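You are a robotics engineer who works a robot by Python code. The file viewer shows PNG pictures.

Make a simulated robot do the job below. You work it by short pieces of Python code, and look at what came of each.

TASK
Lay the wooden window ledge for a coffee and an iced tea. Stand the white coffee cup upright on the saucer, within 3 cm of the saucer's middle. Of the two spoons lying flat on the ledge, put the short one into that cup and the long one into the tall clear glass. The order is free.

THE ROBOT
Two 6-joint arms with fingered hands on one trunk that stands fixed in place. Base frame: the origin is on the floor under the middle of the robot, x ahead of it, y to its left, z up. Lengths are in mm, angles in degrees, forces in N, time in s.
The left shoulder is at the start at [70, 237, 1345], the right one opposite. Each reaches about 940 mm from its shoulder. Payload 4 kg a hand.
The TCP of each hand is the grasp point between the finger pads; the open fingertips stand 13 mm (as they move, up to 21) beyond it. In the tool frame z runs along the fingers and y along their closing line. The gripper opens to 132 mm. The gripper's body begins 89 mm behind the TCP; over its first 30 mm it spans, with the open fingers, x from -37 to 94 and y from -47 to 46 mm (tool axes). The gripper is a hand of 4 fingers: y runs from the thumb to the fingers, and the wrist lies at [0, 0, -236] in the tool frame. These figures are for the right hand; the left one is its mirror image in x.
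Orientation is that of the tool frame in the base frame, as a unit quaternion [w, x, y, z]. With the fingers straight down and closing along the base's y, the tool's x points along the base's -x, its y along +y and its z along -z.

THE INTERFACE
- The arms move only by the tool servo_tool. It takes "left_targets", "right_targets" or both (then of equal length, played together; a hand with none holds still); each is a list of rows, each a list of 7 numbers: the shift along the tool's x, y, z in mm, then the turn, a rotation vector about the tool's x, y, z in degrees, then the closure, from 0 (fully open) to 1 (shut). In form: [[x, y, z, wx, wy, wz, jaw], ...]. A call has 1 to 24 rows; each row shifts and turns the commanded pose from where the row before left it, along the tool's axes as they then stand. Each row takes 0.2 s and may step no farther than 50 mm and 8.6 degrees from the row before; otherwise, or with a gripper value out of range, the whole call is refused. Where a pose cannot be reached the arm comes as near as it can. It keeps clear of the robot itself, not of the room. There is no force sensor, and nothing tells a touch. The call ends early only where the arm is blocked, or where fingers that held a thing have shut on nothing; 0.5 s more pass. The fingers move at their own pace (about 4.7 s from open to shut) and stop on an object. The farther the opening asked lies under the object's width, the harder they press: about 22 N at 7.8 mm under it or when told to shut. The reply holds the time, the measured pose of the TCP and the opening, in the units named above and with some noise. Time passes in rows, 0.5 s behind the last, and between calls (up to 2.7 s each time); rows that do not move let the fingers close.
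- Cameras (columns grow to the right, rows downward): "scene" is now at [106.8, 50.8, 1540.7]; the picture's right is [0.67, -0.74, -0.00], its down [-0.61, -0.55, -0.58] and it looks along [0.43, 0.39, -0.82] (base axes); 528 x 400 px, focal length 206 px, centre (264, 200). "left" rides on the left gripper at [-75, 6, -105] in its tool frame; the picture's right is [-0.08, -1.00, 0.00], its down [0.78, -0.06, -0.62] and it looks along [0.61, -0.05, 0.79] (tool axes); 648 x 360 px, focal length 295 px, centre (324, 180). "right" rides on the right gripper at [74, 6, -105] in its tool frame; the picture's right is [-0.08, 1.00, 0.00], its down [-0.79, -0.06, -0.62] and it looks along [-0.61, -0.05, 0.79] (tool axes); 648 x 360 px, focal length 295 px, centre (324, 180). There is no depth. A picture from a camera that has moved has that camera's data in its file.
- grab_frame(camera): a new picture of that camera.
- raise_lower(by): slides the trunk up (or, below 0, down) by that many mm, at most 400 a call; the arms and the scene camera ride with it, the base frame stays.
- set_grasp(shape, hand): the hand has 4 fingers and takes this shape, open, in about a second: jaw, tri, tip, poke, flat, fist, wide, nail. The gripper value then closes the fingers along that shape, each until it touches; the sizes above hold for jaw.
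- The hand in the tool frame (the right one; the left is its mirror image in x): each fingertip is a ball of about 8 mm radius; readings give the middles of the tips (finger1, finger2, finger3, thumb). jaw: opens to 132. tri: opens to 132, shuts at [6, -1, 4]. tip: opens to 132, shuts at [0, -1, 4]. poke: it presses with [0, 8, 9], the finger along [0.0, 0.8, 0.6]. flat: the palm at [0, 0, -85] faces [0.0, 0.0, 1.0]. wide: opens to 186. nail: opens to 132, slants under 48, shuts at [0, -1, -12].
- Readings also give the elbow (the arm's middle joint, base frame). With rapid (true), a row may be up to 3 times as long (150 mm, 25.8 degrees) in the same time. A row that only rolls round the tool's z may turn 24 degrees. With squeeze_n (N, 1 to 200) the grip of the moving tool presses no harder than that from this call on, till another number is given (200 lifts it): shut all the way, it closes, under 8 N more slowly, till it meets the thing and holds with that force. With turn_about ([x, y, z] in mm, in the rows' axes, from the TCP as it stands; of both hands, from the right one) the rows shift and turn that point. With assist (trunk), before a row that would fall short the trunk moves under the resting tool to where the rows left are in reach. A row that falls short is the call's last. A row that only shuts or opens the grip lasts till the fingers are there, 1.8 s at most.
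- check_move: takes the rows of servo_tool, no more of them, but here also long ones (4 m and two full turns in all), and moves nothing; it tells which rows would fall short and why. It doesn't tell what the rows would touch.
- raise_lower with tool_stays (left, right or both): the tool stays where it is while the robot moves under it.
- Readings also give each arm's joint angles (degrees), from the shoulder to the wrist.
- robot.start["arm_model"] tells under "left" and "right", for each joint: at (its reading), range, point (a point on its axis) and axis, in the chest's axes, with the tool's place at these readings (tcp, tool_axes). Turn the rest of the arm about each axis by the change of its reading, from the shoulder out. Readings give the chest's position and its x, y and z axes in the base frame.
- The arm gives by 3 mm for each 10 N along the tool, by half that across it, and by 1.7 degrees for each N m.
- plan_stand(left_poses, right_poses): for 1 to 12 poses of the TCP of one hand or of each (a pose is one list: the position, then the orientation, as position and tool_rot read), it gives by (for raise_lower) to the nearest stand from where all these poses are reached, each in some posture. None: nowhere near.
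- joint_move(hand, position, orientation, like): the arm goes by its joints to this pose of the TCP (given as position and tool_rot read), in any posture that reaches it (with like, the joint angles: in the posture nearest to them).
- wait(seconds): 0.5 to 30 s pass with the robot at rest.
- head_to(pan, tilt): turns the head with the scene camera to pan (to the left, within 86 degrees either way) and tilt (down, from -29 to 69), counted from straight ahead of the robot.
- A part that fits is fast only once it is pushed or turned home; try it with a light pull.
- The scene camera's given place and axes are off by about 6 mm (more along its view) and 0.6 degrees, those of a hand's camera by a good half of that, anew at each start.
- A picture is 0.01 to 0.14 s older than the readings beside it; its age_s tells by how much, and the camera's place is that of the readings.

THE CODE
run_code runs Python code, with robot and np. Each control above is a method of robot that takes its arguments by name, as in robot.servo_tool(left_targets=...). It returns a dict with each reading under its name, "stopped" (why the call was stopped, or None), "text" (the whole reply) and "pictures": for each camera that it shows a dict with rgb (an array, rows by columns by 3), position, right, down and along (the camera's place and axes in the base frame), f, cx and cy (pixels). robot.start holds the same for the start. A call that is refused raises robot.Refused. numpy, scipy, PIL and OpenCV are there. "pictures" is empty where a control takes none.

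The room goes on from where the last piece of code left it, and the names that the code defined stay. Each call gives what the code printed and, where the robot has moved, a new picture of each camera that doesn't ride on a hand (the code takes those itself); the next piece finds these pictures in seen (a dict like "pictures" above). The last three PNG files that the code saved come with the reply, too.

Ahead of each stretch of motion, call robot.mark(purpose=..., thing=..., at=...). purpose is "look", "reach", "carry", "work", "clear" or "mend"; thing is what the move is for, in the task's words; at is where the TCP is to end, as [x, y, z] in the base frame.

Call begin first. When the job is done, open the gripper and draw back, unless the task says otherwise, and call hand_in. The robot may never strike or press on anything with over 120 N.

Request:
begin()

```text
The code runs in /workdir/runs/start0.
clock: 0.0
left_position: [388.8, 414.5, 1388.6]
left_tool_rot: [-0.001, 0.0, 1.0, 0.0]
left_gripper_width: 131.9
left_shape: jaw
left_fingertips: [[-22.8, 73.7, 4.8], [0.1, 73.9, 5.7], [24.0, 74.3, 5.7], [0.1, -77.0, 3.5]]
left_joint angles: [10.8, 140.6, 0.0, 108.4, -38.7, 86.4, -78.4]
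left_elbow: [47.6, 465.9, 1623.0]
right_position: [434.2, -370.4, 1296.8]
right_tool_rot: [0.001, 0.0, 1.0, 0.001]
right_gripper_width: 132.2
right_shape: jaw
right_fingertips: [[22.6, 73.7, 4.9], [-0.2, 73.7, 4.5], [-22.7, 74.3, 5.1], [0.5, -75.2, 4.6]]
right_joint angles: [-2.6, 146.7, 0.0, 114.6, -36.4, 67.0, 104.3]
right_elbow: [115.1, -431.8, 1644.7]
trunk travel left (down, up): [-827.0, 113.0]
chest position: [1.2, 0.3, 1344.1]
chest axes: [[1.0, 0.0001, -0.0003], [-0.0001, 1.0, -0.0001], [0.0003, 0.0001, 1.0]]
head pan, tilt: [42.0, 54.8]
at 0 s; pictures: scene
```

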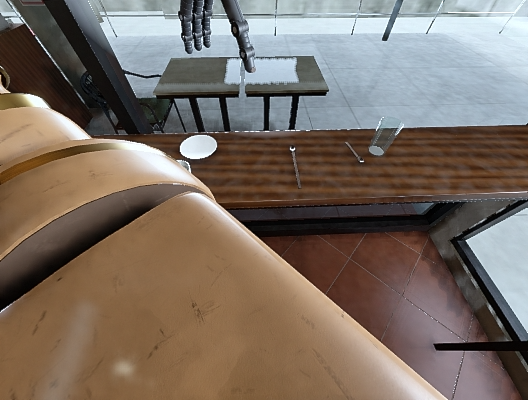

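```python
from PIL import Image
import json
print(robot.start.keys())
print(robot.start['arm_model'])
def save(p,name,s=2):
    im=Image.fromarray(p['rgb']); im=im.resize((im.width*s,im.height*s),Image.LANCZOS); im.save(name)
pics={}
for c in ['scene','left','right']:
    r=robot.grab_frame(camera=c)
    p=r['pictures'][c]; pics[c+'0']=p
    print(c,{k:v for k,v in p.items() if k!='rgb'})
    save(p,c+'0.png',2 if c!='scene' else 3)
print(r['text'])
```

```text
dict_keys(['stopped', 'text', 'clock', 'left_position', 'left_tool_rot', 'left_gripper_width', 'left_shape', 'left_fingertips', 'left_joint angles', 'left_elbow', 'right_position', 'right_tool_rot', 'right_gripper_width', 'right_shape', 'right_fingertips', 'right_joint angles', 'right_elbow', 'trunk travel left (down, up)', 'chest position', 'chest axes', 'head pan, tilt', 'pictures', 'arm_model'])
{'left': {'at': [10.76, 140.62, 0.0, 108.4, -38.65, 86.41, -78.42], 'range': [[-66.0, 170.0], [-23.0, 147.0], [0.0, 0.0], [2.0, 144.0], [-164.0, 164.0], [-115.0, 115.0], [-172.0, 172.0]], 'point': [[69.6, 163.7, 0.3], [69.6, 236.7, 0.3], [54.1, 304.9, 81.9], [48.6, 464.0, 278.3], [160.8, 461.0, 295.8], [388.0, 414.5, 281.4], [388.0, 414.5, 226.4]], 'axis': [[0.0, -1.0, -0.0001], [0.9824, 0.0, 0.187], [0.0, 0.0, 0.0], [0.1187, 0.773, -0.6233], [-0.9778, 0.2003, 0.0622], [0.2007, 0.9797, 0.0001], [-0.0003, -0.0001, 1.0]], 'slides': [False, False, False, False, False, False, False], 'tcp': [388.0, 414.5, 45.0], 'tool_axes': [[-1.0, -0.0001, -0.0003], [-0.0001, 1.0, 0.0001], [0.0003, 0.0001, -1.0]]}, 'right': {'at': [-2.65, 146.67, 0.0, 114.59, -36.43, 66.98, 104.3], 'range': [[-66.0, 170.0], [-23.0, 147.0], [0.0, 0.0], [2.0, 144.0], [-164.0, 164.0], [-115.0, 115.0], [-172.0, 172.0]], 'point': [[69.6, -163.8, 0.3], [69.6,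 -236.8, 0.3], [73.8, -295.9, 90.0], [114.6, -433.7, 298.0], [226.3, -424.3, 278.6], [433.6, -371.2, 188.2], [433.6, -371.1, 133.2]], 'axis': [[0.0, -1.0, -0.0001], [-0.9989, 0.0, 0.0459], [0.0, 0.0, 0.0], [0.0252, 0.8355, 0.5489], [0.8924, 0.2286, -0.389], [-0.2473, 0.9689, 0.0022], [0.0015, 0.0026, -1.0]], 'slides': [False, False, False, False, False, False, False], 'tcp': [433.9, -370.6, -48.1], 'tool_axes': [[-1.0, -0.0003, -0.0015], [-0.0003, 1.0, 0.0026], [0.0015, 0.0026, -1.0]]}}
scene {'position': array([ 106.8,   50.8, 1540.7]), 'right': array([ 6.694e-01, -7.429e-01, -1.000e-04]), 'down': array([-0.6069, -0.5467, -0.5768]), 'along': array([ 0.4285,  0.3862, -0.8169]), 'f': 205.7, 'cx': 264.0, 'cy': 200.0, 'age_s': 0.048}
left {'position': array([ 461.2,  421.7, 1494.1]), 'right': array([ 7.660e-02, -9.971e-01,  2.000e-04]), 'down': array([-0.7846, -0.0602,  0.6171]), 'along': array([-0.6152, -0.0474, -0.7869]), 'f': 295.4, 'cx': 324.0, 'cy': 180.0, 'age_s': 0.051}
right {'position': array([ 360.5, -364.1, 1399.6]), 'right': array([0.0775, 0.997 , 0.0028]), 'down': array([ 0.7848, -0.0627,  0.6166]), 'along': array([ 0.6149, -0.0456, -0.7873]), 'f': 295.4, 'cx': 324.0, 'cy': 180.0, 'age_s': 0.025}
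taken
at 0 s; pictures: scene0.png, left0.png, right0.png
```

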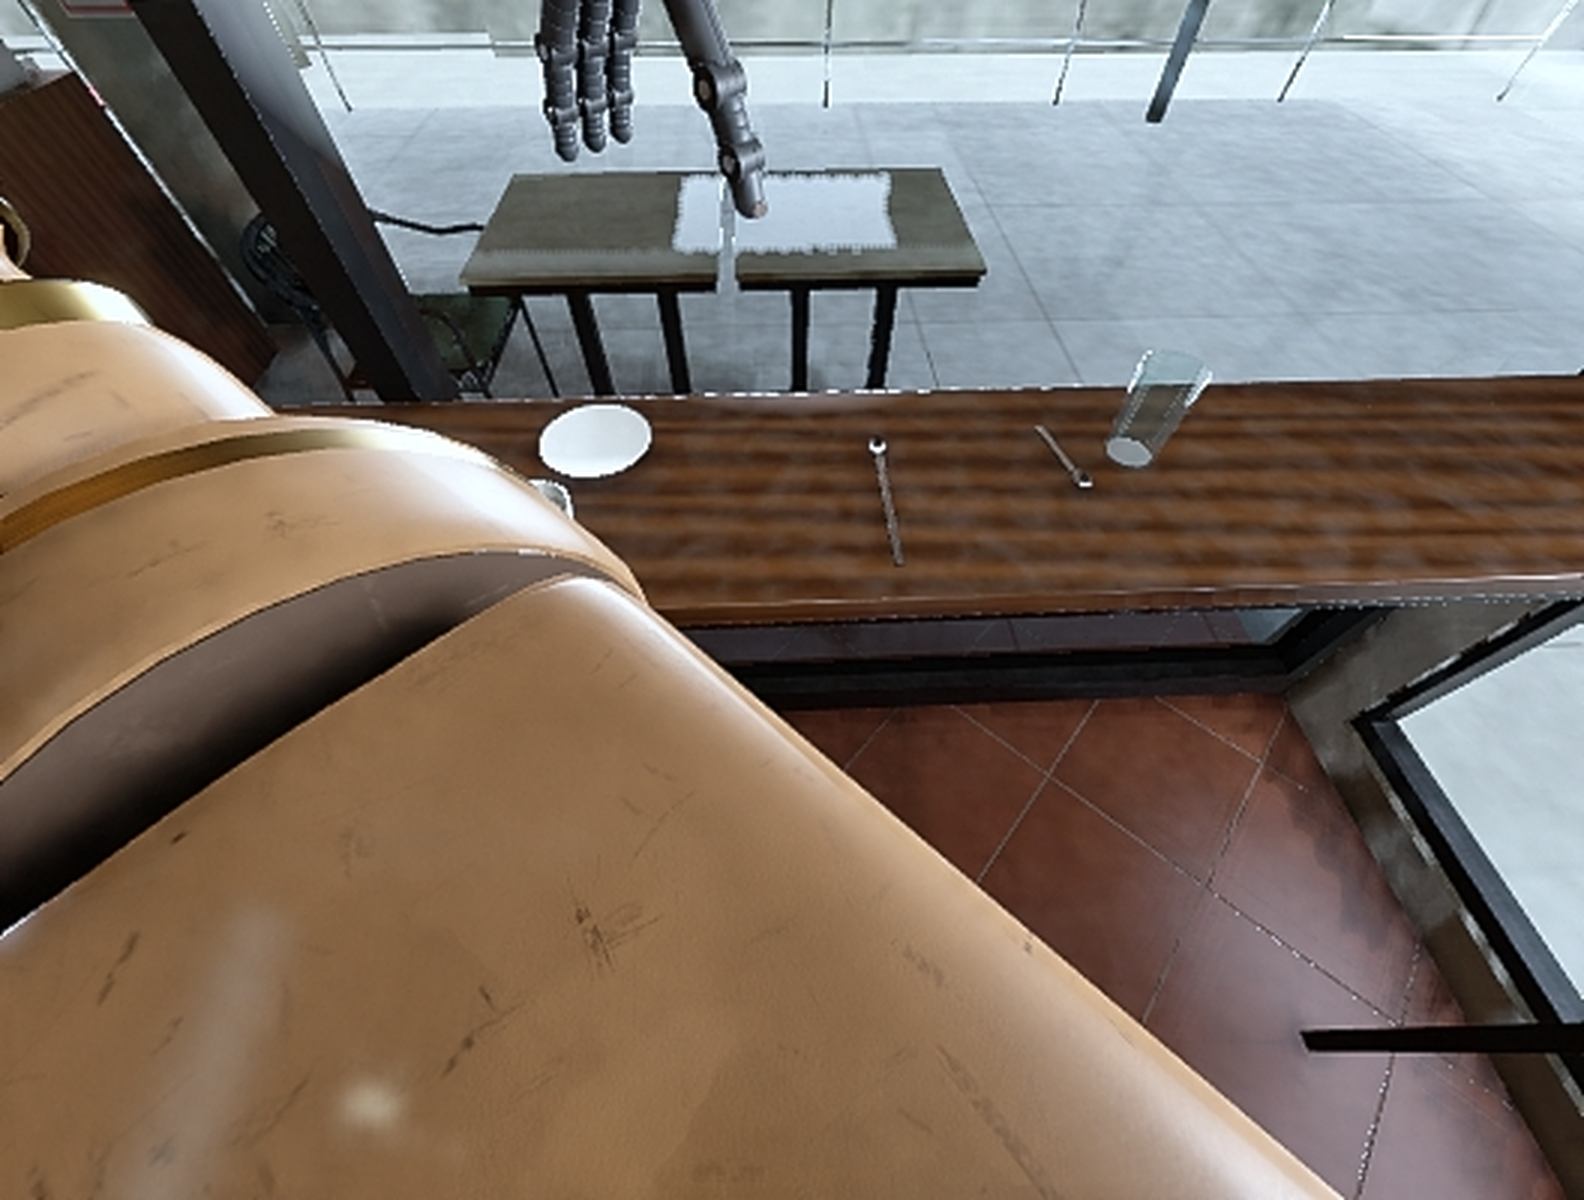

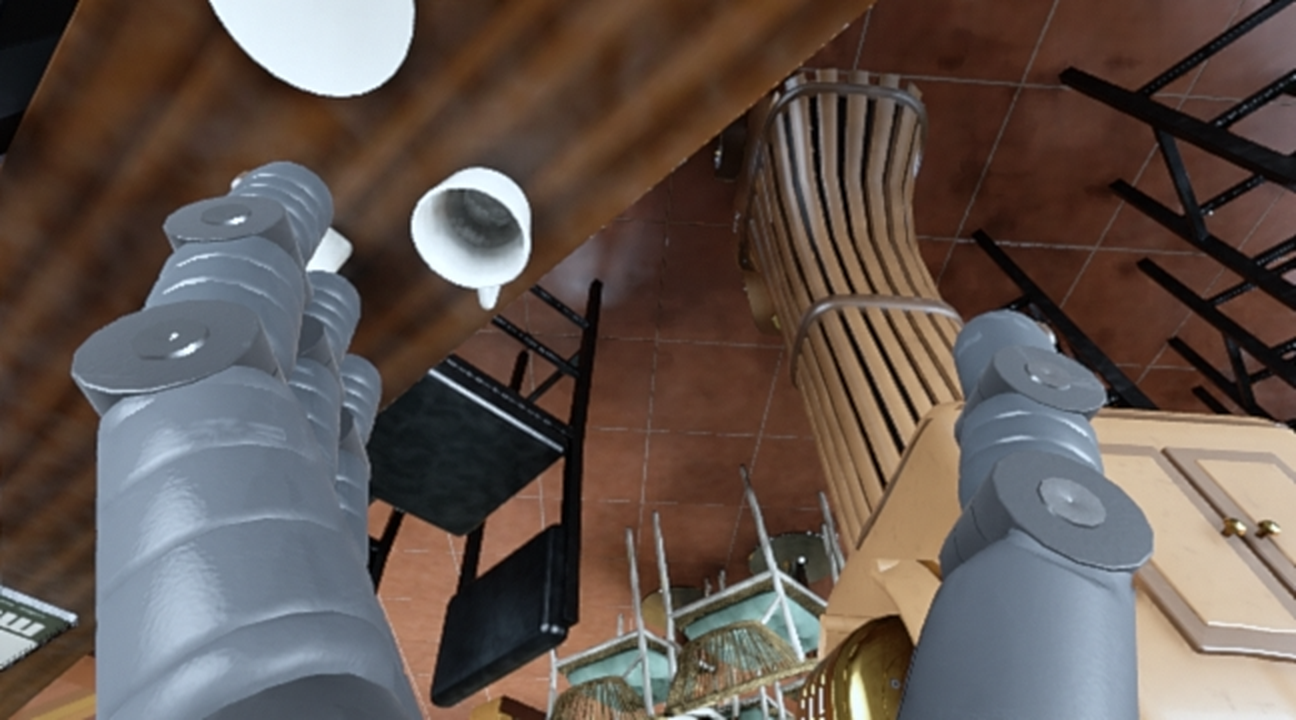

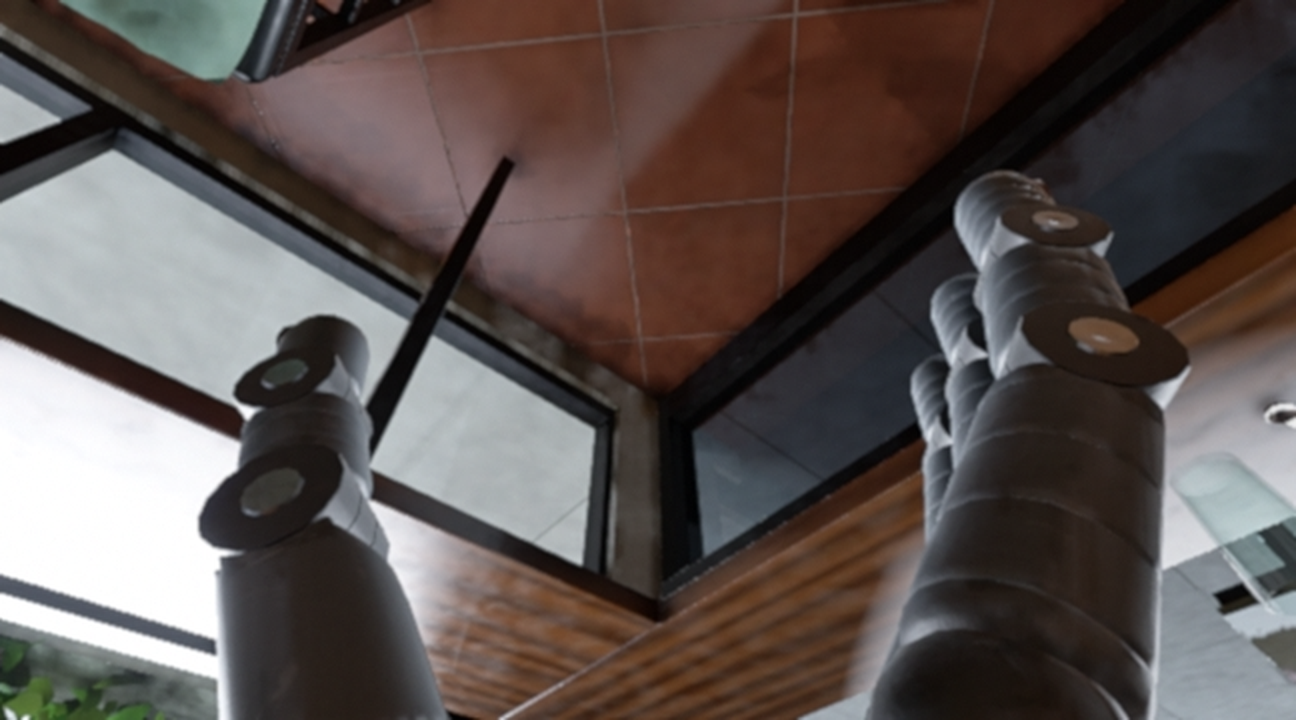

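```python
def ray(p,u,v):
    d=np.array(p['along'])+np.array(p['right'])*(u-p['cx'])/p['f']+np.array(p['down'])*(v-p['cy'])/p['f']
    return np.array(p['position'],float),d/np.linalg.norm(d)
def onz(p,u,v,z):
    o,d=ray(p,u,v); return o+d*(z-o[2])/d[2]
def proj(p,X):
    d=np.array(X,float)-p['position']; z=d@p['along']
    return np.stack([p['cx']+p['f']*(d@p['right'])/z,p['cy']+p['f']*(d@p['down'])/z],-1)
def tri(*rs):
    A=np.zeros((3,3));b=np.zeros(3)
    for o,d in rs:
        M=np.eye(3)-np.outer(d,d);A+=M;b+=M@o
    X=np.linalg.solve(A,b)
    return X,[np.linalg.norm(np.cross(X-o,d)) for o,d in rs]
def crop(p,box,name,s=8):
    im=Image.fromarray(p['rgb']).crop(box); im=im.resize((im.width*s,im.height*s),Image.BICUBIC); im.save(name)
S=pics['scene0'];L=pics['left0'];Rr=pics['right0']
print('glass base',tri(ray(S,1129/3,451/3),ray(Rr,1205/2,477/2)))
print('spoon bowl',tri(ray(S,1083/3,481/3),ray(Rr,1283/2,413/2)))
crop(S,(160,120,240,190),'a.png',12)
crop(S,(280,105,420,195),'b.png',10)
crop(L,(80,0,300,180),'c.png',6)
```

```text
glass base (array([ 838.71067744,  138.29047997, 1018.56820662]), [np.float64(4.22387732014675), np.float64(4.223877320146602)])
spoon bowl (array([ 748.78495988,  156.03375994, 1022.72212764]), [np.float64(6.293115176409615), np.float64(6.293115176409452)])
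at 0 s; pictures: a.png, b.png, c.png
```

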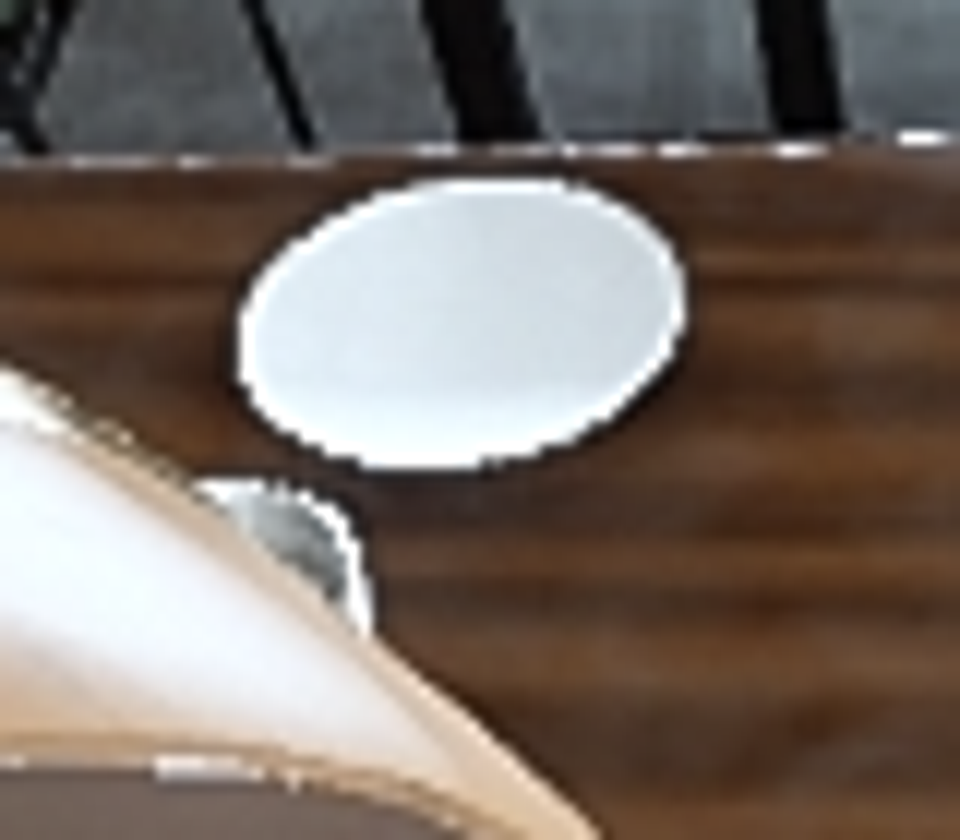

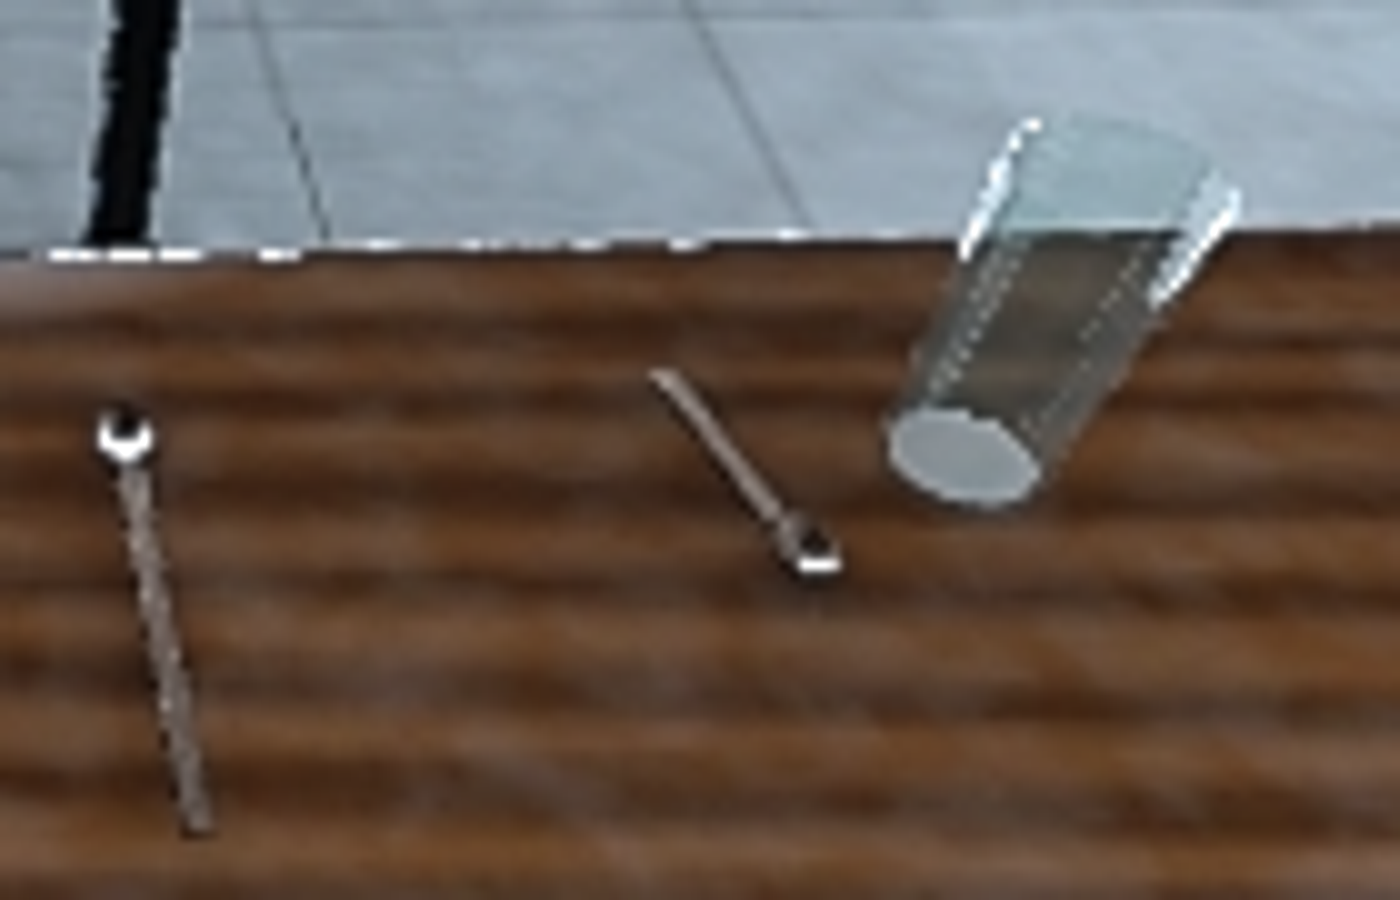

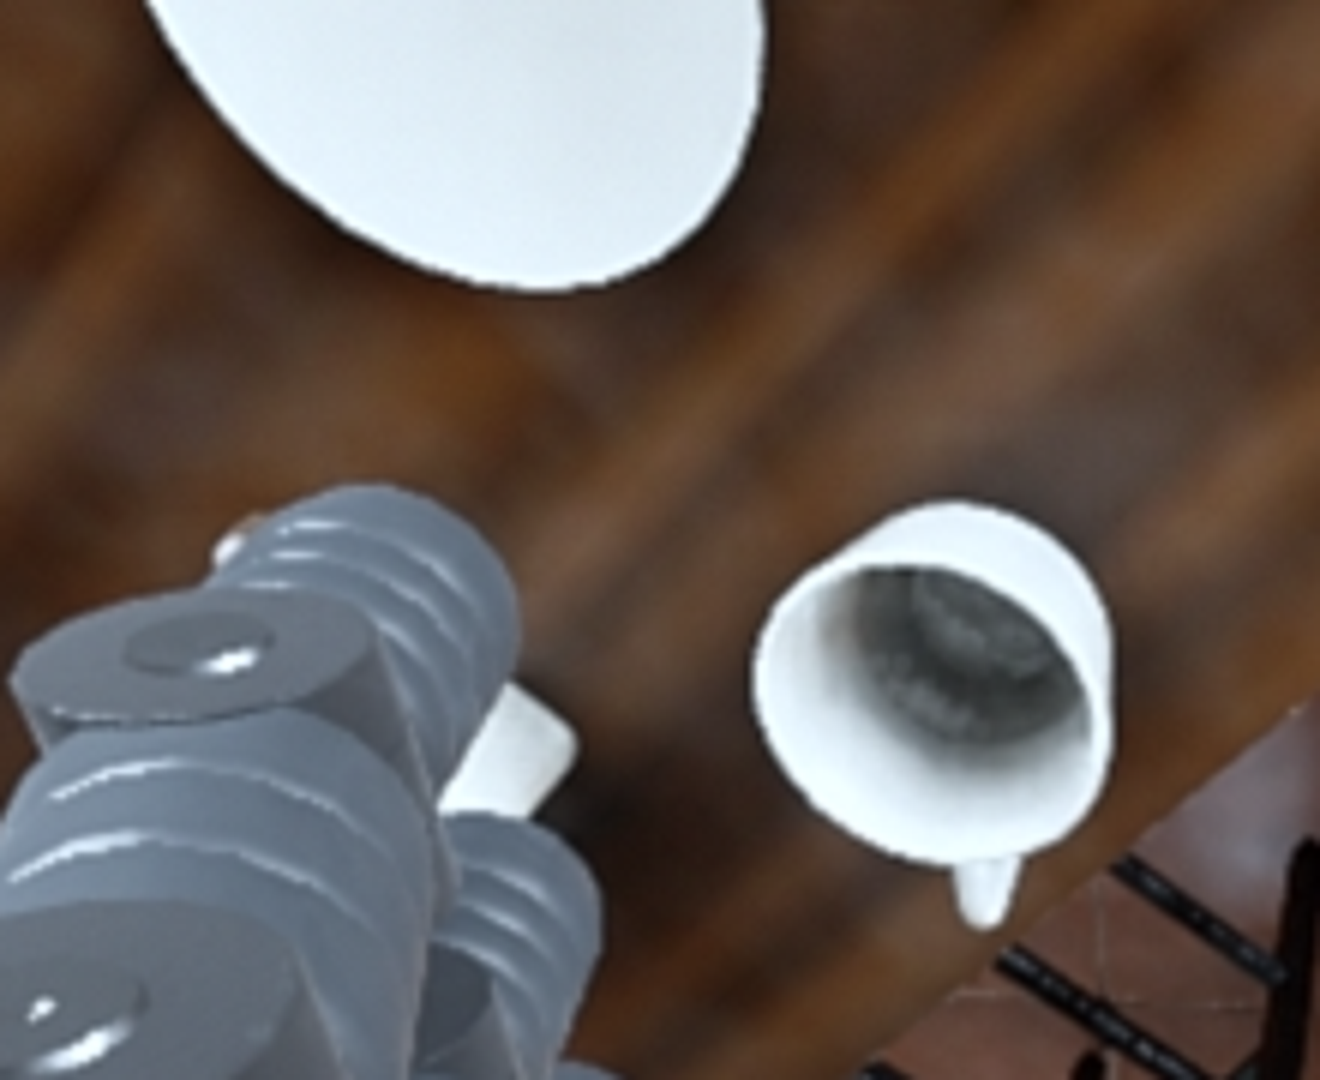

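```python
import cv2
from scipy.optimize import least_squares
from scipy.spatial.transform import Rotation as Rot
def contour(p,box,thr=150):
    g=p['rgb'][box[1]:box[3],box[0]:box[2]].astype(np.float32).min(2)
    s=4; g=cv2.resize(g,None,fx=s,fy=s,interpolation=cv2.INTER_CUBIC)
    cs,_=cv2.findContours((g>thr).astype(np.uint8),cv2.RETR_EXTERNAL,cv2.CHAIN_APPROX_NONE)
    c=max(cs,key=cv2.contourArea)[:,0,:].astype(float)
    m=(c[:,0]>1)&(c[:,1]>1)&(c[:,0]<g.shape[1]-2)&(c[:,1]<g.shape[0]-2)
    return (c[m]+0.5)/s+np.array(box[:2])
cS=contour(S,(176,134,222,160)); cL=contour(L,(95,0,215,55))
def circres(x,obs):
    out=[]
    for p,c in obs:
        P=np.array([onz(p,u,v,x[2]) for u,v in c]); out.append((np.hypot(P[:,0]-x[0],P[:,1]-x[1])-x[3])/np.sqrt(len(c)))
    return np.concatenate(out)
r=least_squares(circres,[400,650,1030,70],args=([(S,cS[::4]),(L,cL[::4])],));print('saucer',r.x,np.sqrt(r.cost))
for z in [1015,1025,1035,1045]:
    for p,c in [(S,cS[::4]),(L,cL[::4])]:
        r=least_squares(lambda x:circres([x[0],x[1],z,x[2]],[(p,c)]),[400,650,70]);print(z,r.x.round(1),np.sqrt(2*r.cost).round(2))
z=1015
for n,(u,v) in dict(longbowl=(292.5,146),longend=(300,188.5),shortbowl=(362,162.3),shortend=(346,142),glass=(376.3,150.8),back1=(100,135),back2=(520,126),front1=(230,203),front2=(520,191)).items(): print(n,onz(S,u,v,z).round())
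for n,(u,v) in dict(f1=(436,2),f2=(300,117),f3=(190,200),b1=(35,0),b2=(0,78),white=(176,124),cupbase=(239,83)).items(): print(n,onz(L,u,v,z).round())
rim=np.array([(755,680),(770,610),(830,560),(900,555),(980,565),(1050,615),(1095,680),(1112,750),(1085,820),(1030,855),(950,865),(870,840),(800,785)])/6+[80,0]
for z in [1070,1085,1100,1115]:
    r=least_squares(lambda x:circres([x[0],x[1],z,x[2]],[(L,rim)]),[300,550,40]);print(z,r.x.round(1),np.sqrt(2*r.cost).round(2), 'handle',onz(L,80+983/6,928/6,z-15).round())
    print([round(np.hypot(*(onz(S,160+u/12,120+v/12,z)[:2]-r.x[:2])),1) for u,v in [(215,480),(280,482),(330,497),(360,540)]])
```

```text
saucer [ 395.93721808  647.12369958 1022.73560941   69.2995455 ] 1.5561726631290735
1015 [401.7 654.6  69.5] 0.99
1015 [395.  652.2  71.4] 0.22
1025 [396.1 643.1  68.2] 0.97
1025 [396.4 647.3  69.9] 0.21
1035 [390.4 631.6  66.9] 0.95
1035 [397.8 642.5  68.4] 0.21
1045 [384.8 620.1  65.5] 0.93
1045 [399.2 637.7  66.9] 0.2
longbowl [ 644.  388. 1015.]
longend [ 495.  243. 1015.]
shortbowl [ 741.  149. 1015.]
shortend [ 803.  247. 1015.]
glass [ 834.  137. 1015.]
back1 [ 179. 1005. 1015.]
back2 [1383. -244. 1015.]
front1 [ 304.  370. 1015.]
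front2 [ 962. -291. 1015.]
f1 [ 414.  261. 1015.]
f2 [ 224.  446. 1015.]
f3 [   9.  679. 1015.]
b1 [ 374.  819. 1015.]
b2 [ 256.  933. 1015.]
white [ 194.  667. 1015.]
cupbase [ 277.  547. 1015.]
1070 [239.4 543.6  45.4] 0.91 handle [ 164.  541. 1055.]
[np.float64(63.1), np.float64(64.2), np.float64(64.2), np.float64(58.1)]
1085 [247.2 539.3  43.8] 0.87 handle [ 174.  537. 1070.]
[np.float64(44.4), np.float64(46.3), np.float64(48.4), np.float64(46.6)]
1100 [255.1 535.   42.1] 0.84 handle [ 184.  533. 1085.]
[np.float64(25.8), np.float64(29.4), np.float64(35.2), np.float64(40.1)]
1115 [262.9 530.7  40.5] 0.81 handle [ 194.  529. 1100.]
[np.float64(7.3), np.float64(16.6), np.float64(28.6), np.float64(41.1)]
at 0 s; pictures: none, as the robot has not moved
```

```python
from scipy.spatial.transform import Slerp
AM=robot.start['arm_model']
st=dict(robot.start)
def fk(h,q,chest=None):
    m=AM[h]; R=np.eye(3); t=np.zeros(3); pts=[]
    for i in range(7):
        a=np.array(m['axis'][i]); p=np.array(m['point'][i]); pts.append(R@p+t)
        if np.linalg.norm(a)<.5: continue
        Ri=Rot.from_rotvec(a/np.linalg.norm(a)*np.radians(q[i]-m['at'][i])).as_matrix()
        t=R@(p-Ri@p)+t; R=R@Ri
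    c=np.array(st['chest position']) if chest is None else np.array([1.2,.3,chest])
    return R@np.array(m['tcp'])+t+c, R@np.array(m['tool_axes']).T, np.array(pts)+c
IDX=[0,1,3,4,5,6]
def ik(h,P,R,q0,chest=None):
    rg=np.array(AM[h]['range'])[IDX]
    def full(x):
        q=np.zeros(7);q[IDX]=x;return q
    def f(x):
        p,r,_=fk(h,full(x),chest); return np.r_[p-P,300*Rot.from_matrix(r@R.T).as_rotvec()]
    s=least_squares(f,np.clip(np.array(q0,float)[IDX],rg[:,0]+.01,rg[:,1]-.01),bounds=(rg[:,0],rg[:,1]))
    return full(s.x),np.linalg.norm(s.fun)
def q2R(q): return Rot.from_quat([q[1],q[2],q[3],q[0]]).as_matrix()
def R2q(R):
    q=Rot.from_matrix(R).as_quat(); return [q[3],q[0],q[1],q[2]]
def down(yaw):
    a=np.radians(yaw); x=np.array([np.cos(a),np.sin(a),0]); z=np.array([0,0,-1.]); return np.stack([x,np.cross(z,x),z],1)
def cur(h): return np.array(st[h+'_position'],float),q2R(st[h+'_tool_rot'])
def rows_from(P0,R0,path):
    rows=[]
    for P,R,j in path:
        rows.append([*map(float,R0.T@(P-P0)),*map(float,np.degrees(Rot.from_matrix(R0.T@R).as_rotvec())),float(j)]); P0,R0=P,R
    return rows
def line(P0,R0,P1,R1,j0,j1,n,ease=True):
    sl=Slerp([0,1],Rot.from_matrix([R0,R1])); out=[]
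    for i in range(1,n+1):
        t=i/n
        if ease: t=0.5*t+0.5*(3*t*t-2*t**3)
        t=min(t,1)
        out.append((np.array(P0)*(1-t)+np.array(P1)*t,sl(t).as_matrix(),j0+(j1-j0)*t))
    return out
def upd(r):
    for k,v in r.items():
        if k not in('pictures',): st[k]=v
def show(h='left'):
    P,R=cur(h); print('t',st['clock'],'stopped',st['stopped'],'P',P,'x',R[:,0].round(3),'z',R[:,2].round(3),'w',st[h+'_gripper_width'],'\n q',st[h+'_joint angles'],'elbow',st[h+'_elbow'],'chest',st['chest position'],'\n tips',st[h+'_fingertips'])
def go(path,h='left',**kw):
    rows=rows_from(*cur(h),path)
    r=robot.servo_tool(**{h+'_targets':rows},**kw); upd(r); show(h); return r
def chk(path,h='left'):
    r=robot.check_move(**{h+'_targets':rows_from(*cur(h),path)}); print(r['text'])
def snap(c,name,s=2):
    p=robot.grab_frame(camera=c)['pictures'][c]; pics[name]=p
    if s: save(p,name+'.png',s)
    return p
def sim(path,q,h='left',chest=None,every=1):
    for i,(P,R,j) in enumerate(path):
        q,e=ik(h,P,R,q,chest); pts=fk(h,q,chest)[2]
        if i%every==0 or i==len(path)-1: print(i,P.round(),q.round(),round(e,1),'elb',pts[3].round(),'wr',pts[5].round())
    return q
P0,R0=cur('left')
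pa=line(P0,R0,[248,538,1200],down(180),0,0,5)+line([248,538,1200],down(180),[248,538,1060],down(180),0,0,3)+line([248,538,1100],down(180),[396,647,1090],down(155),0,0,3)
q=sim(pa,st['left_joint angles'])
chk(pa)
```

```text
0 [ 367.  433. 1360.] [ 17. 128.   0. 114. -49.  92. -72.] 0.0 elb [  37.  518. 1567.] wr [ 368.  433. 1596.]
1 [ 336.  461. 1318.] [ 32.  99.   0. 119. -66. 115. -59.] 8.8 elb [  68.  591. 1407.] wr [ 345.  456. 1558.]
2 [ 301.  492. 1271.] [ 26.  99.   0. 119. -69. 115. -60.] 62.3 elb [  75.  591. 1406.] wr [ 366.  457. 1528.]
3 [ 269.  519. 1229.] [ 20.  97.   0. 117. -74. 115. -62.] 108.2 elb [  85.  593. 1397.] wr [ 389.  464. 1490.]
4 [ 248.  538. 1200.] [ 15.  96.   0. 116. -77. 115. -64.] 137.4 elb [  92.  594. 1386.] wr [ 406.  475. 1458.]
5 [ 248.  538. 1159.] [ 10.  90.   0. 116. -84. 115. -63.] 144.5 elb [ 102.  595. 1350.] wr [ 417.  472. 1404.]
6 [ 248.  538. 1101.] [ -4.  90.   0. 117. -90. 103. -63.] 146.7 elb [ 102.  595. 1342.] wr [ 421.  470. 1320.]
7 [ 248.  538. 1060.] [-14.  90.   0. 116. -95.  95. -63.] 142.0 elb [ 101.  595. 1337.] wr [ 413.  474. 1262.]
8 [ 292.  570. 1097.] [ -4.  90.   0. 103. -90. 100. -85.] 119.1 elb [ 102.  595. 1342.] wr [ 441.  551. 1320.]
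9 [ 352.  615. 1093.] [  -3.   90.    0.   91.  -89.   95. -107.] 72.1 elb [ 102.  595. 1343.] wr [ 444.  622. 1324.]
10 [ 396.  647. 1090.] [  -3.   90.    0.   85.  -89.   91. -120.] 34.6 elb [ 102.  595. 1343.] wr [ 439.  655. 1324.]
left hand would fall short: row 2, 3, 4, 5, 6, 7, 8, 9, 10, 11 (row 2: joint 5 at its end (1 is at the shoulder); short by 9.0 mm and 0.0 degrees; the last pose is in reach with the trunk moved by -200.0 mm; with assist the robot looks for a place from which the rows are in reach)
left fingertips at the last pose, as now bent (base frame): [[448.0, 704.0, 1086.0], [428.0, 714.0, 1086.0], [407.0, 724.0, 1086.0], [364.0, 578.0, 1087.0]]
at 0 s; pictures: scene
```

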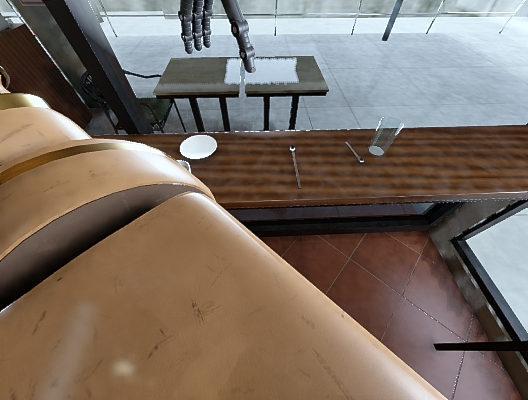

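```python
rng=np.random.default_rng(0)
def allik(h,P,R,chest,n=14):
    rg=np.array(AM[h]['range']); sols=[]
    for i in range(n):
        q0=rg[:,0]+rng.random(7)*(rg[:,1]-rg[:,0]) if i else np.array(AM[h]['at'])
        q,e=ik(h,np.array(P,float),R,q0,chest)
        if e<1 and not any(np.abs(q-s).max()<2 for s in sols): sols.append(q)
    return sols
def side(yaw,pitch=0,flip=False):
    a=np.radians(yaw);b=np.radians(pitch)
    z=np.array([np.cos(a)*np.cos(b),np.sin(a)*np.cos(b),-np.sin(b)]); x=np.array([-np.cos(a)*np.sin(b),-np.sin(a)*np.sin(b),-np.cos(b)])
    if flip:x=-x
    return np.stack([x,np.cross(z,x),z],1)
keys=dict(cup=([248,538,1060],down(180)),saucer=([396,647,1070],down(160)),long=([530,277,1025],down(44)),longB=([530,277,1025],down(224)),glass=([834,137,1200],side(-30,10)),short=([785,220,1025],down(238)),incup=([396,647,1130],side(80,20)))
import time;t0=time.time()
for ch in [1457,1344,1144,1050]:
    print('chest',ch)
    for k,(P,R) in keys.items():
        for q in allik('left',P,R,ch,10): print('  ',k,q.round().astype(int),fk('left',q,ch)[2][3].round())
print(time.time()-t0)
```

```text
chest 1457
   glass [ 34   2   0  72  53 -40  40] [ 296.  249. 1177.]
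   glass [  34    2    0   72 -127   40 -140] [ 296.  249. 1177.]
   incup [ -62  126    0  116 -146   89   75] [ 271.  527. 1528.]
   incup [-19  54   0 116 161  99   7] [  31.  527. 1249.]
chest 1344
   glass [  40    2    0   81 -138   51 -124] [ 325.  250. 1090.]
   glass [ 40   2   0  81  42 -51  56] [ 325.  251. 1090.]
chest 1144
   glass [  60    2    0   82 -145   67 -110] [396. 250. 992.]
chest 1050
   saucer [   8  117    0   78  -65  104 -121] [  78.  557. 1214.]
   saucer [   8  117    0   78  115 -104   59] [  78.  557. 1214.]
   glass [ 72   2   0  75  33 -72  73] [421. 249. 971.]
7.632786750793457
at 0 s; pictures: none, as the robot has not moved
```

```python
def rod(a,th):
    K=np.array([[0,-a[2],a[1]],[a[2],0,-a[0]],[-a[1],a[0],0]]); return np.eye(3)+np.sin(th)*K+(1-np.cos(th))*K@K
def sp(a,v,n,d):
    # n . rod(a,th) v = d
    c0=(n@a)*(a@v); A=n@v-c0; B=n@np.cross(a,v); r=np.hypot(A,B); x=(d-c0)/r
    if abs(x)>1: return []
    p=np.arctan2(B,A); s=np.arccos(x); return [p+s,p-s]
def sp1(a,u,v):
    u=u-a*(a@u); v=v-a*(a@v); return np.arctan2(a@np.cross(u,v),u@v)
MM={}
for h in AM:
    m=AM[h]; ax=np.array(m['axis']); ax=ax/np.maximum(np.linalg.norm(ax,axis=1,keepdims=True),1e-9)
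    MM[h]=(ax,np.array(m['point']),np.array(m['at']),np.array(m['range']),np.array(m['tcp']),Rot.from_matrix(np.array(m['tool_axes']).T).as_matrix())
def aik(h,P,R,chest,margin=0):
    ax,pt,at,rg,tcp,R0=MM[h]; Rt=R@R0.T
    W=np.array(P,float)-[1.2,.3,chest]+Rt@(pt[5]-tcp); S_=pt[1]; w=W-S_
    u=pt[3]-S_; f=pt[5]-pt[3]; out=[]
    for t4 in sp(ax[3],f,u,(w@w-u@u-f@f)/2):
        R4=rod(ax[3],t4); v=u+R4@f
        for t2 in sp(ax[1],v,ax[0],ax[0]@w):
            R2=rod(ax[1],t2); t1=sp1(ax[0],R2@v,w); Ra=rod(ax[0],t1)@R2@R4; Rw=Ra.T@Rt
            g=Rw@ax[6]
            for t6 in sp(ax[5],ax[6],ax[4],ax[4]@g):
                R6=rod(ax[5],t6); t5=sp1(ax[4],R6@ax[6],g); R7=(rod(ax[4],t5)@R6).T@Rw; t7=sp1(ax[6],ax[5],R7@ax[5])
                q=(at+np.degrees([t1,t2,0,t4,t5,t6,t7])+180)%360-180
                if np.all((q>=rg[:,0]+margin)[IDX]) and np.all((q<=rg[:,1]-margin)[IDX]): out.append(q)
    return out
def rep(h,k,P,R,ch):
    for q in aik(h,P,R,ch):
        if q[5]>0: print('  ',h,k,q.round().astype(int),'elb',fk(h,q,ch)[2][3].round())
for ch in [1457,1344,1260]:
    print('chest',ch)
    for yaw in [110,135,160]:
        for pitch in [55,45,35]:
            rep('left',f'cup y{yaw} p{pitch}',[248,538,1060],side(yaw,pitch),ch)
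            rep('left',f'cupF y{yaw} p{pitch}',[248,538,1060],side(yaw,pitch,True),ch)
    for h in ['left','right']:
        rep(h,'long',[530,277,1015],down(44),ch)
        rep(h,'long10',[530,277,1015],side(44,80,True),ch)
        rep(h,'long20',[530,277,1015],side(44,70,True),ch)
        rep(h,'short',[772,200,1015],side(58,90),ch)
        rep(h,'short10',[780,210,1015],side(58,80),ch)
```

```text
chest 1457
   left cup y110 p45 [ -60  121    0  129 -122   78   95] elb [ 247.  544. 1523.]
   left cupF y110 p45 [ -60  121    0  129 -122   78  -85] elb [ 247.  544. 1523.]
   left cup y135 p55 [ -32   82    0  121 -121  102   80] elb [  70.  592. 1397.]
   left cup y135 p55 [ -42   98    0  121 -111   86   87] elb [ 128.  592. 1475.]
   left cupF y135 p55 [ -32   81    0  121 -121  102 -101] elb [  70.  591. 1396.]
   left cupF y135 p55 [ -42   99    0  121 -111   86  -93] elb [ 130.  591. 1476.]
   left cup y135 p45 [-59 127   0 118 -96  70  97] elb [ 271.  524. 1540.]
   left cupF y135 p45 [-59 127   0 118 -96  70 -83] elb [ 271.  524. 1540.]
   left cup y160 p55 [ -24   76    0  111 -111  108   92] elb [  64.  585. 1365.]
   left cup y160 p55 [-44 104   0 111 -91  79  97] elb [ 154.  584. 1499.]
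   left cupF y160 p55 [ -24   76    0  111 -111  108  -88] elb [  64.  584. 1364.]
   left cupF y160 p55 [-44 104   0 111 -91  79 -83] elb [ 155.  584. 1499.]
   left cup y160 p45 [-59 125   0 106 -75  70  95] elb [ 262.  531. 1535.]
   left cupF y160 p45 [-59 125   0 106 -75  70 -85] elb [ 263.  531. 1535.]
   left long20 [  8  -3   0 109 163 102 128] elb [ 154.  216. 1108.]
chest 1344
   left cup y110 p35 [ -39  108    0  138 -120  108   83] elb [ 164.  578. 1409.]
   left cupF y110 p35 [ -39  108    0  138 -120  108  -97] elb [ 164.  578. 1410.]
   left cup y135 p35 [-42 122   0 124 -92  94  93] elb [ 222.  541. 1463.]
   left cupF y135 p35 [-43 122   0 124 -92  94 -87] elb [ 222.  541. 1463.]
   left cup y160 p35 [-43 120   0 110 -74  94  95] elb [ 218.  546. 1455.]
   left cupF y160 p35 [-43 120   0 110 -74  94 -85] elb [ 218.  546. 1455.]
chest 1260
at 0 s; pictures: none, as the robot has not moved
```

```python
def rep(h,k,P,R,ch):
    for q in aik(h,P,R,ch):
        print('  ',h,k,q.round().astype(int),'elb',fk(h,q,ch)[2][3].round())
for ch in [1457,1400,1344,1280]:
    print('chest',ch)
    for h in ['left','right']:
        rep(h,'long',[530,277,1015],down(44),ch)
        rep(h,'longB',[530,277,1015],down(224),ch)
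        rep(h,'short',[772,200,1015],side(58,90),ch)
        rep(h,'short10',[780,210,1015],side(58,80),ch)
    rep('left','saucerF',[396,647,1075],side(135,40,True),ch)
    rep('left','saucerF110',[396,647,1075],side(110,40,True),ch)
```

```text
chest 1457
   left saucerF110 [   3   44    0   97   -5 -114   10] elb [ 116.  485. 1200.]
   left saucerF110 [ -65  136    0   97 -102   63 -109] elb [ 318.  484. 1540.]
   left saucerF110 [-65 136   0  97  78 -63  71] elb [ 318.  484. 1540.]
chest 1400
   left saucerF [ -62  138    0   84  -75   73 -117] elb [ 321.  475. 1500.]
   left saucerF [-62 138   0  84 105 -74  63] elb [ 321.  475. 1500.]
   left saucerF110 [ -53  130    0  102 -104   72 -114] elb [ 275.  510. 1515.]
   left saucerF110 [-53 130   0 102  76 -72  66] elb [ 275.  510. 1515.]
chest 1344
   left short10 [ 70  -5   0  25 -11 -90 152] elb [ 417.  205. 1250.]
   left saucerF [ -52  135    0   88  -78   80 -118] elb [ 291.  489. 1477.]
   left saucerF [-52 135   0  88 102 -80  62] elb [ 291.  489. 1477.]
   left saucerF110 [ -41  125    0  106 -106   81 -120] elb [ 230.  530. 1478.]
   left saucerF110 [-41 125   0 106  74 -81  60] elb [ 230.  530. 1478.]
chest 1280
   left short10 [ 72  -5   0  31 -11 -99 151] elb [ 420.  204. 1200.]
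   left saucerF [ -42  133    0   91  -80   88 -121] elb [ 257.  499. 1441.]
   left saucerF [-42 133   0  91 100 -88  59] elb [ 257.  499. 1441.]
   left saucerF110 [ -29  120    0  109 -107   91 -128] elb [ 186.  546. 1424.]
   left saucerF110 [-29 120   0 109  73 -91  52] elb [ 186.  546. 1424.]
at 0 s; pictures: none, as the robot has not moved
```

```python
import copy
h='right'
for q4 in [2,10,20,30,40]:
    q=np.array(AM[h]['at']);q[3]=q4; pts=fk(h,q)[2]; print(q4,np.linalg.norm(pts[5]-pts[1]))
for h in ['right','left']:
    sv=MM[h]; MM[h]=(*sv[:3],np.array([[-999,999]]*7),*sv[4:])
    for ch in [1280,1457]: rep(h,'long',[530,277,1015],down(44),ch)
    MM[h]=sv
for h in ['left','right']:
    try: print(h,robot.plan_stand(**{h+'_poses':[[530,277,1020,*R2q(down(44))]]})['text'])
    except Exception as e: print(e)
```

```text
2 701.0525155029158
10 702.8567822305421
20 700.3000288316993
30 692.4166070250371
40 679.266619905774
   right long [ -69 -129    0   33   17   72  -91] elb [ 294.   41. 1331.]
   right long [ -69 -129    0   33 -163  -72   89] elb [ 294.   41. 1331.]
   right long [ 62 -51   0  33 158 103 -92] elb [ 286.   41. 1202.]
   right long [  62  -51    0   33  -22 -103   88] elb [ 286.   41. 1202.]
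   right long [-103 -132    0  -12   -9   94  -87] elb [ 296.   32. 1198.]
   right long [-103 -132    0  -12  171  -94   93] elb [ 296.   32. 1198.]
   right long [  95  -48    0  -12 -176   81  -86] elb [ 304.   32. 1334.]
   right long [ 95 -48   0 -12   4 -81  94] elb [ 304.   32. 1334.]
   left long [  34    8    0  108 -169  142  138] elb [ 294.  288. 1003.]
   left long [  34    8    0  108   11 -142  -42] elb [ 294.  288. 1003.]
   left long [-41 172   0 108 -12  31 139] elb [ 327.  288. 1528.]
   left long [-41 172   0 108 168 -31 -41] elb [ 327.  288. 1528.]
   left long [129   7   0 -88 174  41 134] elb [ 328.  279. 1528.]
   left long [129   7   0 -88  -6 -41 -46] elb [ 328.  279. 1528.]
   left long [-136  173    0  -88    6  131  134] elb [ 295.  279. 1002.]
   left long [-136  173    0  -88 -174 -131  -46] elb [ 295.  279. 1002.]
   left long [  18    7    0   98 -173  116  135] elb [ 210.  279. 1128.]
   left long [  18    7    0   98    7 -116  -45] elb [ 210.  279. 1128.]
   left long [-66 173   0  98 -10  15 138] elb [ 409.  279. 1572.]
   left long [-66 173   0  98 170 -15 -42] elb [ 409.  279. 1572.]
   left long [104   6   0 -78 177  26 131] elb [ 410.  273. 1573.]
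   left long [104   6   0 -78  -3 -26 -49] elb [ 410.  273. 1573.]
   left long [-152  174    0  -78    5  106  133] elb [ 210.  273. 1128.]
   left long [-152  174    0  -78 -175 -106  -47] elb [ 210.  273. 1128.]
left by: None
right by: None
at 0 s; pictures: scene
```

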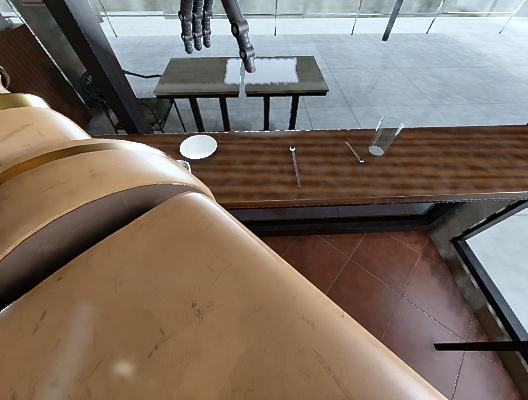

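```python
def near(h,P,R,q0,ch):
    s=aik(h,P,R,ch)
    return min(s,key=lambda q:np.abs(q-q0).max()) if s else None
def sim(path,q=None,ch=None,h='left',pr=True):
    q=np.array(st[h+'_joint angles'] if q is None else q,float); ch=ch or st['chest position'][2]
    for i,(P,R,j) in enumerate(path):
        q1=near(h,P,R,q,ch)
        if q1 is None: print(i,P.round(),'NONE'); continue
        pts=fk(h,q1,ch)[2]
        if pr: print(i,P.round(),q1.round().astype(int),'dq',round(np.abs(q1-q).max()),'elb',pts[3].round(),'wr',pts[5].round())
        q=q1
    return q
def maxstep(path,h='left'):
    r=np.array(rows_from(*cur(h),path)); print('n',len(r),'max step',np.linalg.norm(r[:,:3],axis=1).max().round(1),np.linalg.norm(r[:,3:6],axis=1).max().round(1))
Rc=side(150,36,True); G=np.array([248,538,1058.]); pre=G-Rc[:,2]*130
pa=line(*cur('left'),pre,Rc,0,0,10)
maxstep(pa)
pb=line(pre,Rc,G,Rc,0,0,4)+line(G,Rc,G+[0,0,50],Rc,0,0,2)+line(G+[0,0,50],Rc,[396,647,1065],side(125,36,True),0,0,4)
sim(pa+pb);chk(pa+pb)
```

```text
n 10 max step 33.3 7.6
0 [ 386.  419. 1372.] [  8 140   0 109 -40  88 -80] dq 2 elb [  61.  467. 1621.] wr [ 400.  415. 1608.]
1 [ 381.  425. 1350.] [  5 139   0 110 -42  89 -81] dq 3 elb [  78.  470. 1618.] wr [ 414.  415. 1584.]
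2 [ 376.  433. 1323.] [  1 139   0 110 -44  90 -83] dq 4 elb [  99.  473. 1615.] wr [ 431.  414. 1552.]
3 [ 370.  441. 1293.] [ -5 139   0 111 -46  90 -86] dq 6 elb [ 124.  473. 1611.] wr [ 448.  412. 1514.]
4 [ 364.  450. 1262.] [-11 139   0 111 -49  90 -88] dq 6 elb [ 154.  470. 1605.] wr [ 464.  409. 1472.]
5 [ 358.  459. 1230.] [-18 141   0 111 -51  90 -91] dq 7 elb [ 188.  464. 1598.] wr [ 479.  405. 1426.]
6 [ 352.  467. 1200.] [-26 142   0 110 -53  89 -93] dq 7 elb [ 222.  455. 1587.] wr [ 490.  401. 1380.]
7 [ 347.  475. 1173.] [-32 144   0 109 -54  88 -95] dq 7 elb [ 254.  445. 1574.] wr [ 498.  396. 1337.]
8 [ 342.  481. 1151.] [-38 146   0 108 -55  87 -96] dq 6 elb [ 281.  436. 1559.] wr [ 502.  393. 1301.]
9 [ 339.  485. 1134.] NONE
10 [ 321.  496. 1119.] [-43 143   0 110 -60  87 -95] dq 5 elb [ 289.  451. 1534.] wr [ 486.  400. 1258.]
11 [ 294.  512. 1096.] [-43 136   0 112 -67  88 -91] dq 7 elb [ 269.  487. 1511.] wr [ 459.  416. 1235.]
12 [ 267.  527. 1074.] [-43 127   0 115 -75  91 -88] dq 9 elb [ 241.  522. 1483.] wr [ 432.  432. 1212.]
13 [ 248.  538. 1058.] [-42 121   0 116 -81  93 -86] dq 7 elb [ 217.  545. 1459.] wr [ 414.  442. 1197.]
14 [ 248.  538. 1083.] [-36 117   0 117 -82 100 -87] dq 7 elb [ 191.  557. 1456.] wr [ 414.  442. 1222.]
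15 [ 248.  538. 1108.] [-30 112   0 119 -83 108 -87] dq 7 elb [ 166.  568. 1448.] wr [ 414.  442. 1247.]
16 [ 278.  560. 1099.] [-36 121   0 114 -83  99 -94] dq 9 elb [ 205.  544. 1476.] wr [ 435.  450. 1238.]
17 [ 322.  592. 1086.] [ -43  129    0  107  -84   90 -103] dq 9 elb [ 247.  516. 1487.] wr [ 463.  463. 1225.]
18 [ 366.  625. 1074.] [ -49  134    0   99  -86   83 -111] dq 8 elb [ 278.  496. 1483.] wr [ 489.  478. 1213.]
19 [ 396.  647. 1065.] [ -53  136    0   94  -87   79 -116] dq 5 elb [ 295.  486. 1475.] wr [ 506.  490. 1204.]
left hand would fall short: row 10 (row 10: joint 2 at its end (1 is at the shoulder); short by 8.0 mm and 2.0 degrees; another posture of the arm reaches the last pose; with assist the robot looks for a place from which the rows are in reach)
left fingertips at the last pose, as now bent (base frame): [[462.0, 682.0, 1044.0], [455.0, 693.0, 1063.0], [447.0, 704.0, 1082.0], [332.0, 606.0, 1063.0]]
at 0 s; pictures: scene
```

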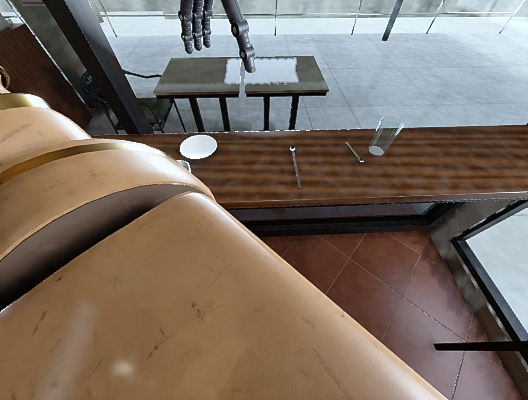

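```python
Rc=side(154,38,True); G=np.array([248,538,1058.]); pre=G-Rc[:,2]*105+[0,0,8]
pa=line(*cur('left'),pre,Rc,0,0,9)
maxstep(pa)
pb=line(pre,Rc,G,Rc,0,0,2)+line(G,Rc,G+[10,5,45],Rc,0,0,2)+line(G+[0,0,50],Rc,[396,647,1065],side(125,38,True),0,0,2)
sim(pa+pb)
t=robot.check_move(left_targets=rows_from(*cur('left'),pa+pb))['text'];print(t)
if 'fall short' not in t:
    robot.mark(purpose='reach',thing='white coffee cup',at=G.tolist())
    go(pa); snap('left','left1')
```

```text
n 9 max step 38.8 8.0
0 [ 384.  421. 1370.] [  9 139   0 109 -41  88 -79] dq 2 elb [  61.  471. 1618.] wr [ 400.  417. 1606.]
1 [ 377.  430. 1344.] [  5 138   0 110 -43  90 -81] dq 3 elb [  78.  479. 1611.] wr [ 414.  420. 1577.]
2 [ 369.  440. 1312.] [  1 136   0 111 -46  91 -82] dq 5 elb [  99.  486. 1602.] wr [ 430.  422. 1540.]
3 [ 360.  452. 1277.] [ -5 135   0 111 -50  93 -84] dq 6 elb [ 125.  492. 1593.] wr [ 447.  424. 1496.]
4 [ 351.  464. 1242.] [-12 134   0 112 -53  93 -87] dq 7 elb [ 154.  493. 1583.] wr [ 461.  424. 1447.]
5 [ 342.  476. 1207.] [-20 135   0 111 -56  93 -89] dq 8 elb [ 187.  490. 1572.] wr [ 474.  423. 1396.]
6 [ 334.  487. 1176.] [-28 136   0 110 -58  92 -91] dq 8 elb [ 219.  484. 1560.] wr [ 482.  422. 1348.]
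7 [ 327.  495. 1149.] [-35 138   0 109 -59  91 -93] dq 7 elb [ 248.  476. 1546.] wr [ 487.  421. 1307.]
8 [ 322.  502. 1131.] [-40 140   0 108 -60  90 -94] dq 5 elb [ 269.  469. 1534.] wr [ 490.  420. 1276.]
9 [ 285.  520. 1094.] [-40 129   0 112 -69  91 -89] dq 10 elb [ 241.  514. 1499.] wr [ 453.  438. 1240.]
10 [ 248.  538. 1058.] [-40 117   0 114 -81  95 -86] dq 12 elb [ 198.  557. 1449.] wr [ 415.  456. 1204.]
11 [ 253.  540. 1080.] [-35 115   0 115 -81 100 -87] dq 5 elb [ 182.  562. 1450.] wr [ 420.  459. 1226.]
12 [ 258.  543. 1103.] [-30 113   0 115 -81 105 -88] dq 5 elb [ 169.  566. 1450.] wr [ 425.  461. 1249.]
13 [ 322.  592. 1086.] [ -42  127    0  106  -83   90 -103] dq 15 elb [ 238.  523. 1485.] wr [ 464.  471. 1232.]
14 [ 396.  647. 1065.] [ -51  135    0   95  -88   78 -117] dq 14 elb [ 287.  492. 1477.] wr [ 503.  494. 1211.]
every row is in reach
left fingertips at the last pose, as now bent (base frame): [[463.0, 681.0, 1045.0], [455.0, 693.0, 1063.0], [447.0, 704.0, 1081.0], [332.0, 606.0, 1063.0]]
t 2.4 stopped None P [ 321.1  498.4 1130.7] x [-0.556  0.267  0.787] z [-0.709  0.342 -0.617] w 131.9 
 q [-39.6, 139.8, 0.0, 108.4, -59.3, 89.5, -93.9] elbow [269.2, 467.4, 1537.6] chest [1.3, -0.0, 1344.1] 
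 tips [[-22.8, 73.7, 4.8], [0.1, 73.9, 5.7], [24.0, 74.3, 5.7], [0.1, -77.0, 3.5]]
at 2 s; pictures: scene, left1.png
```

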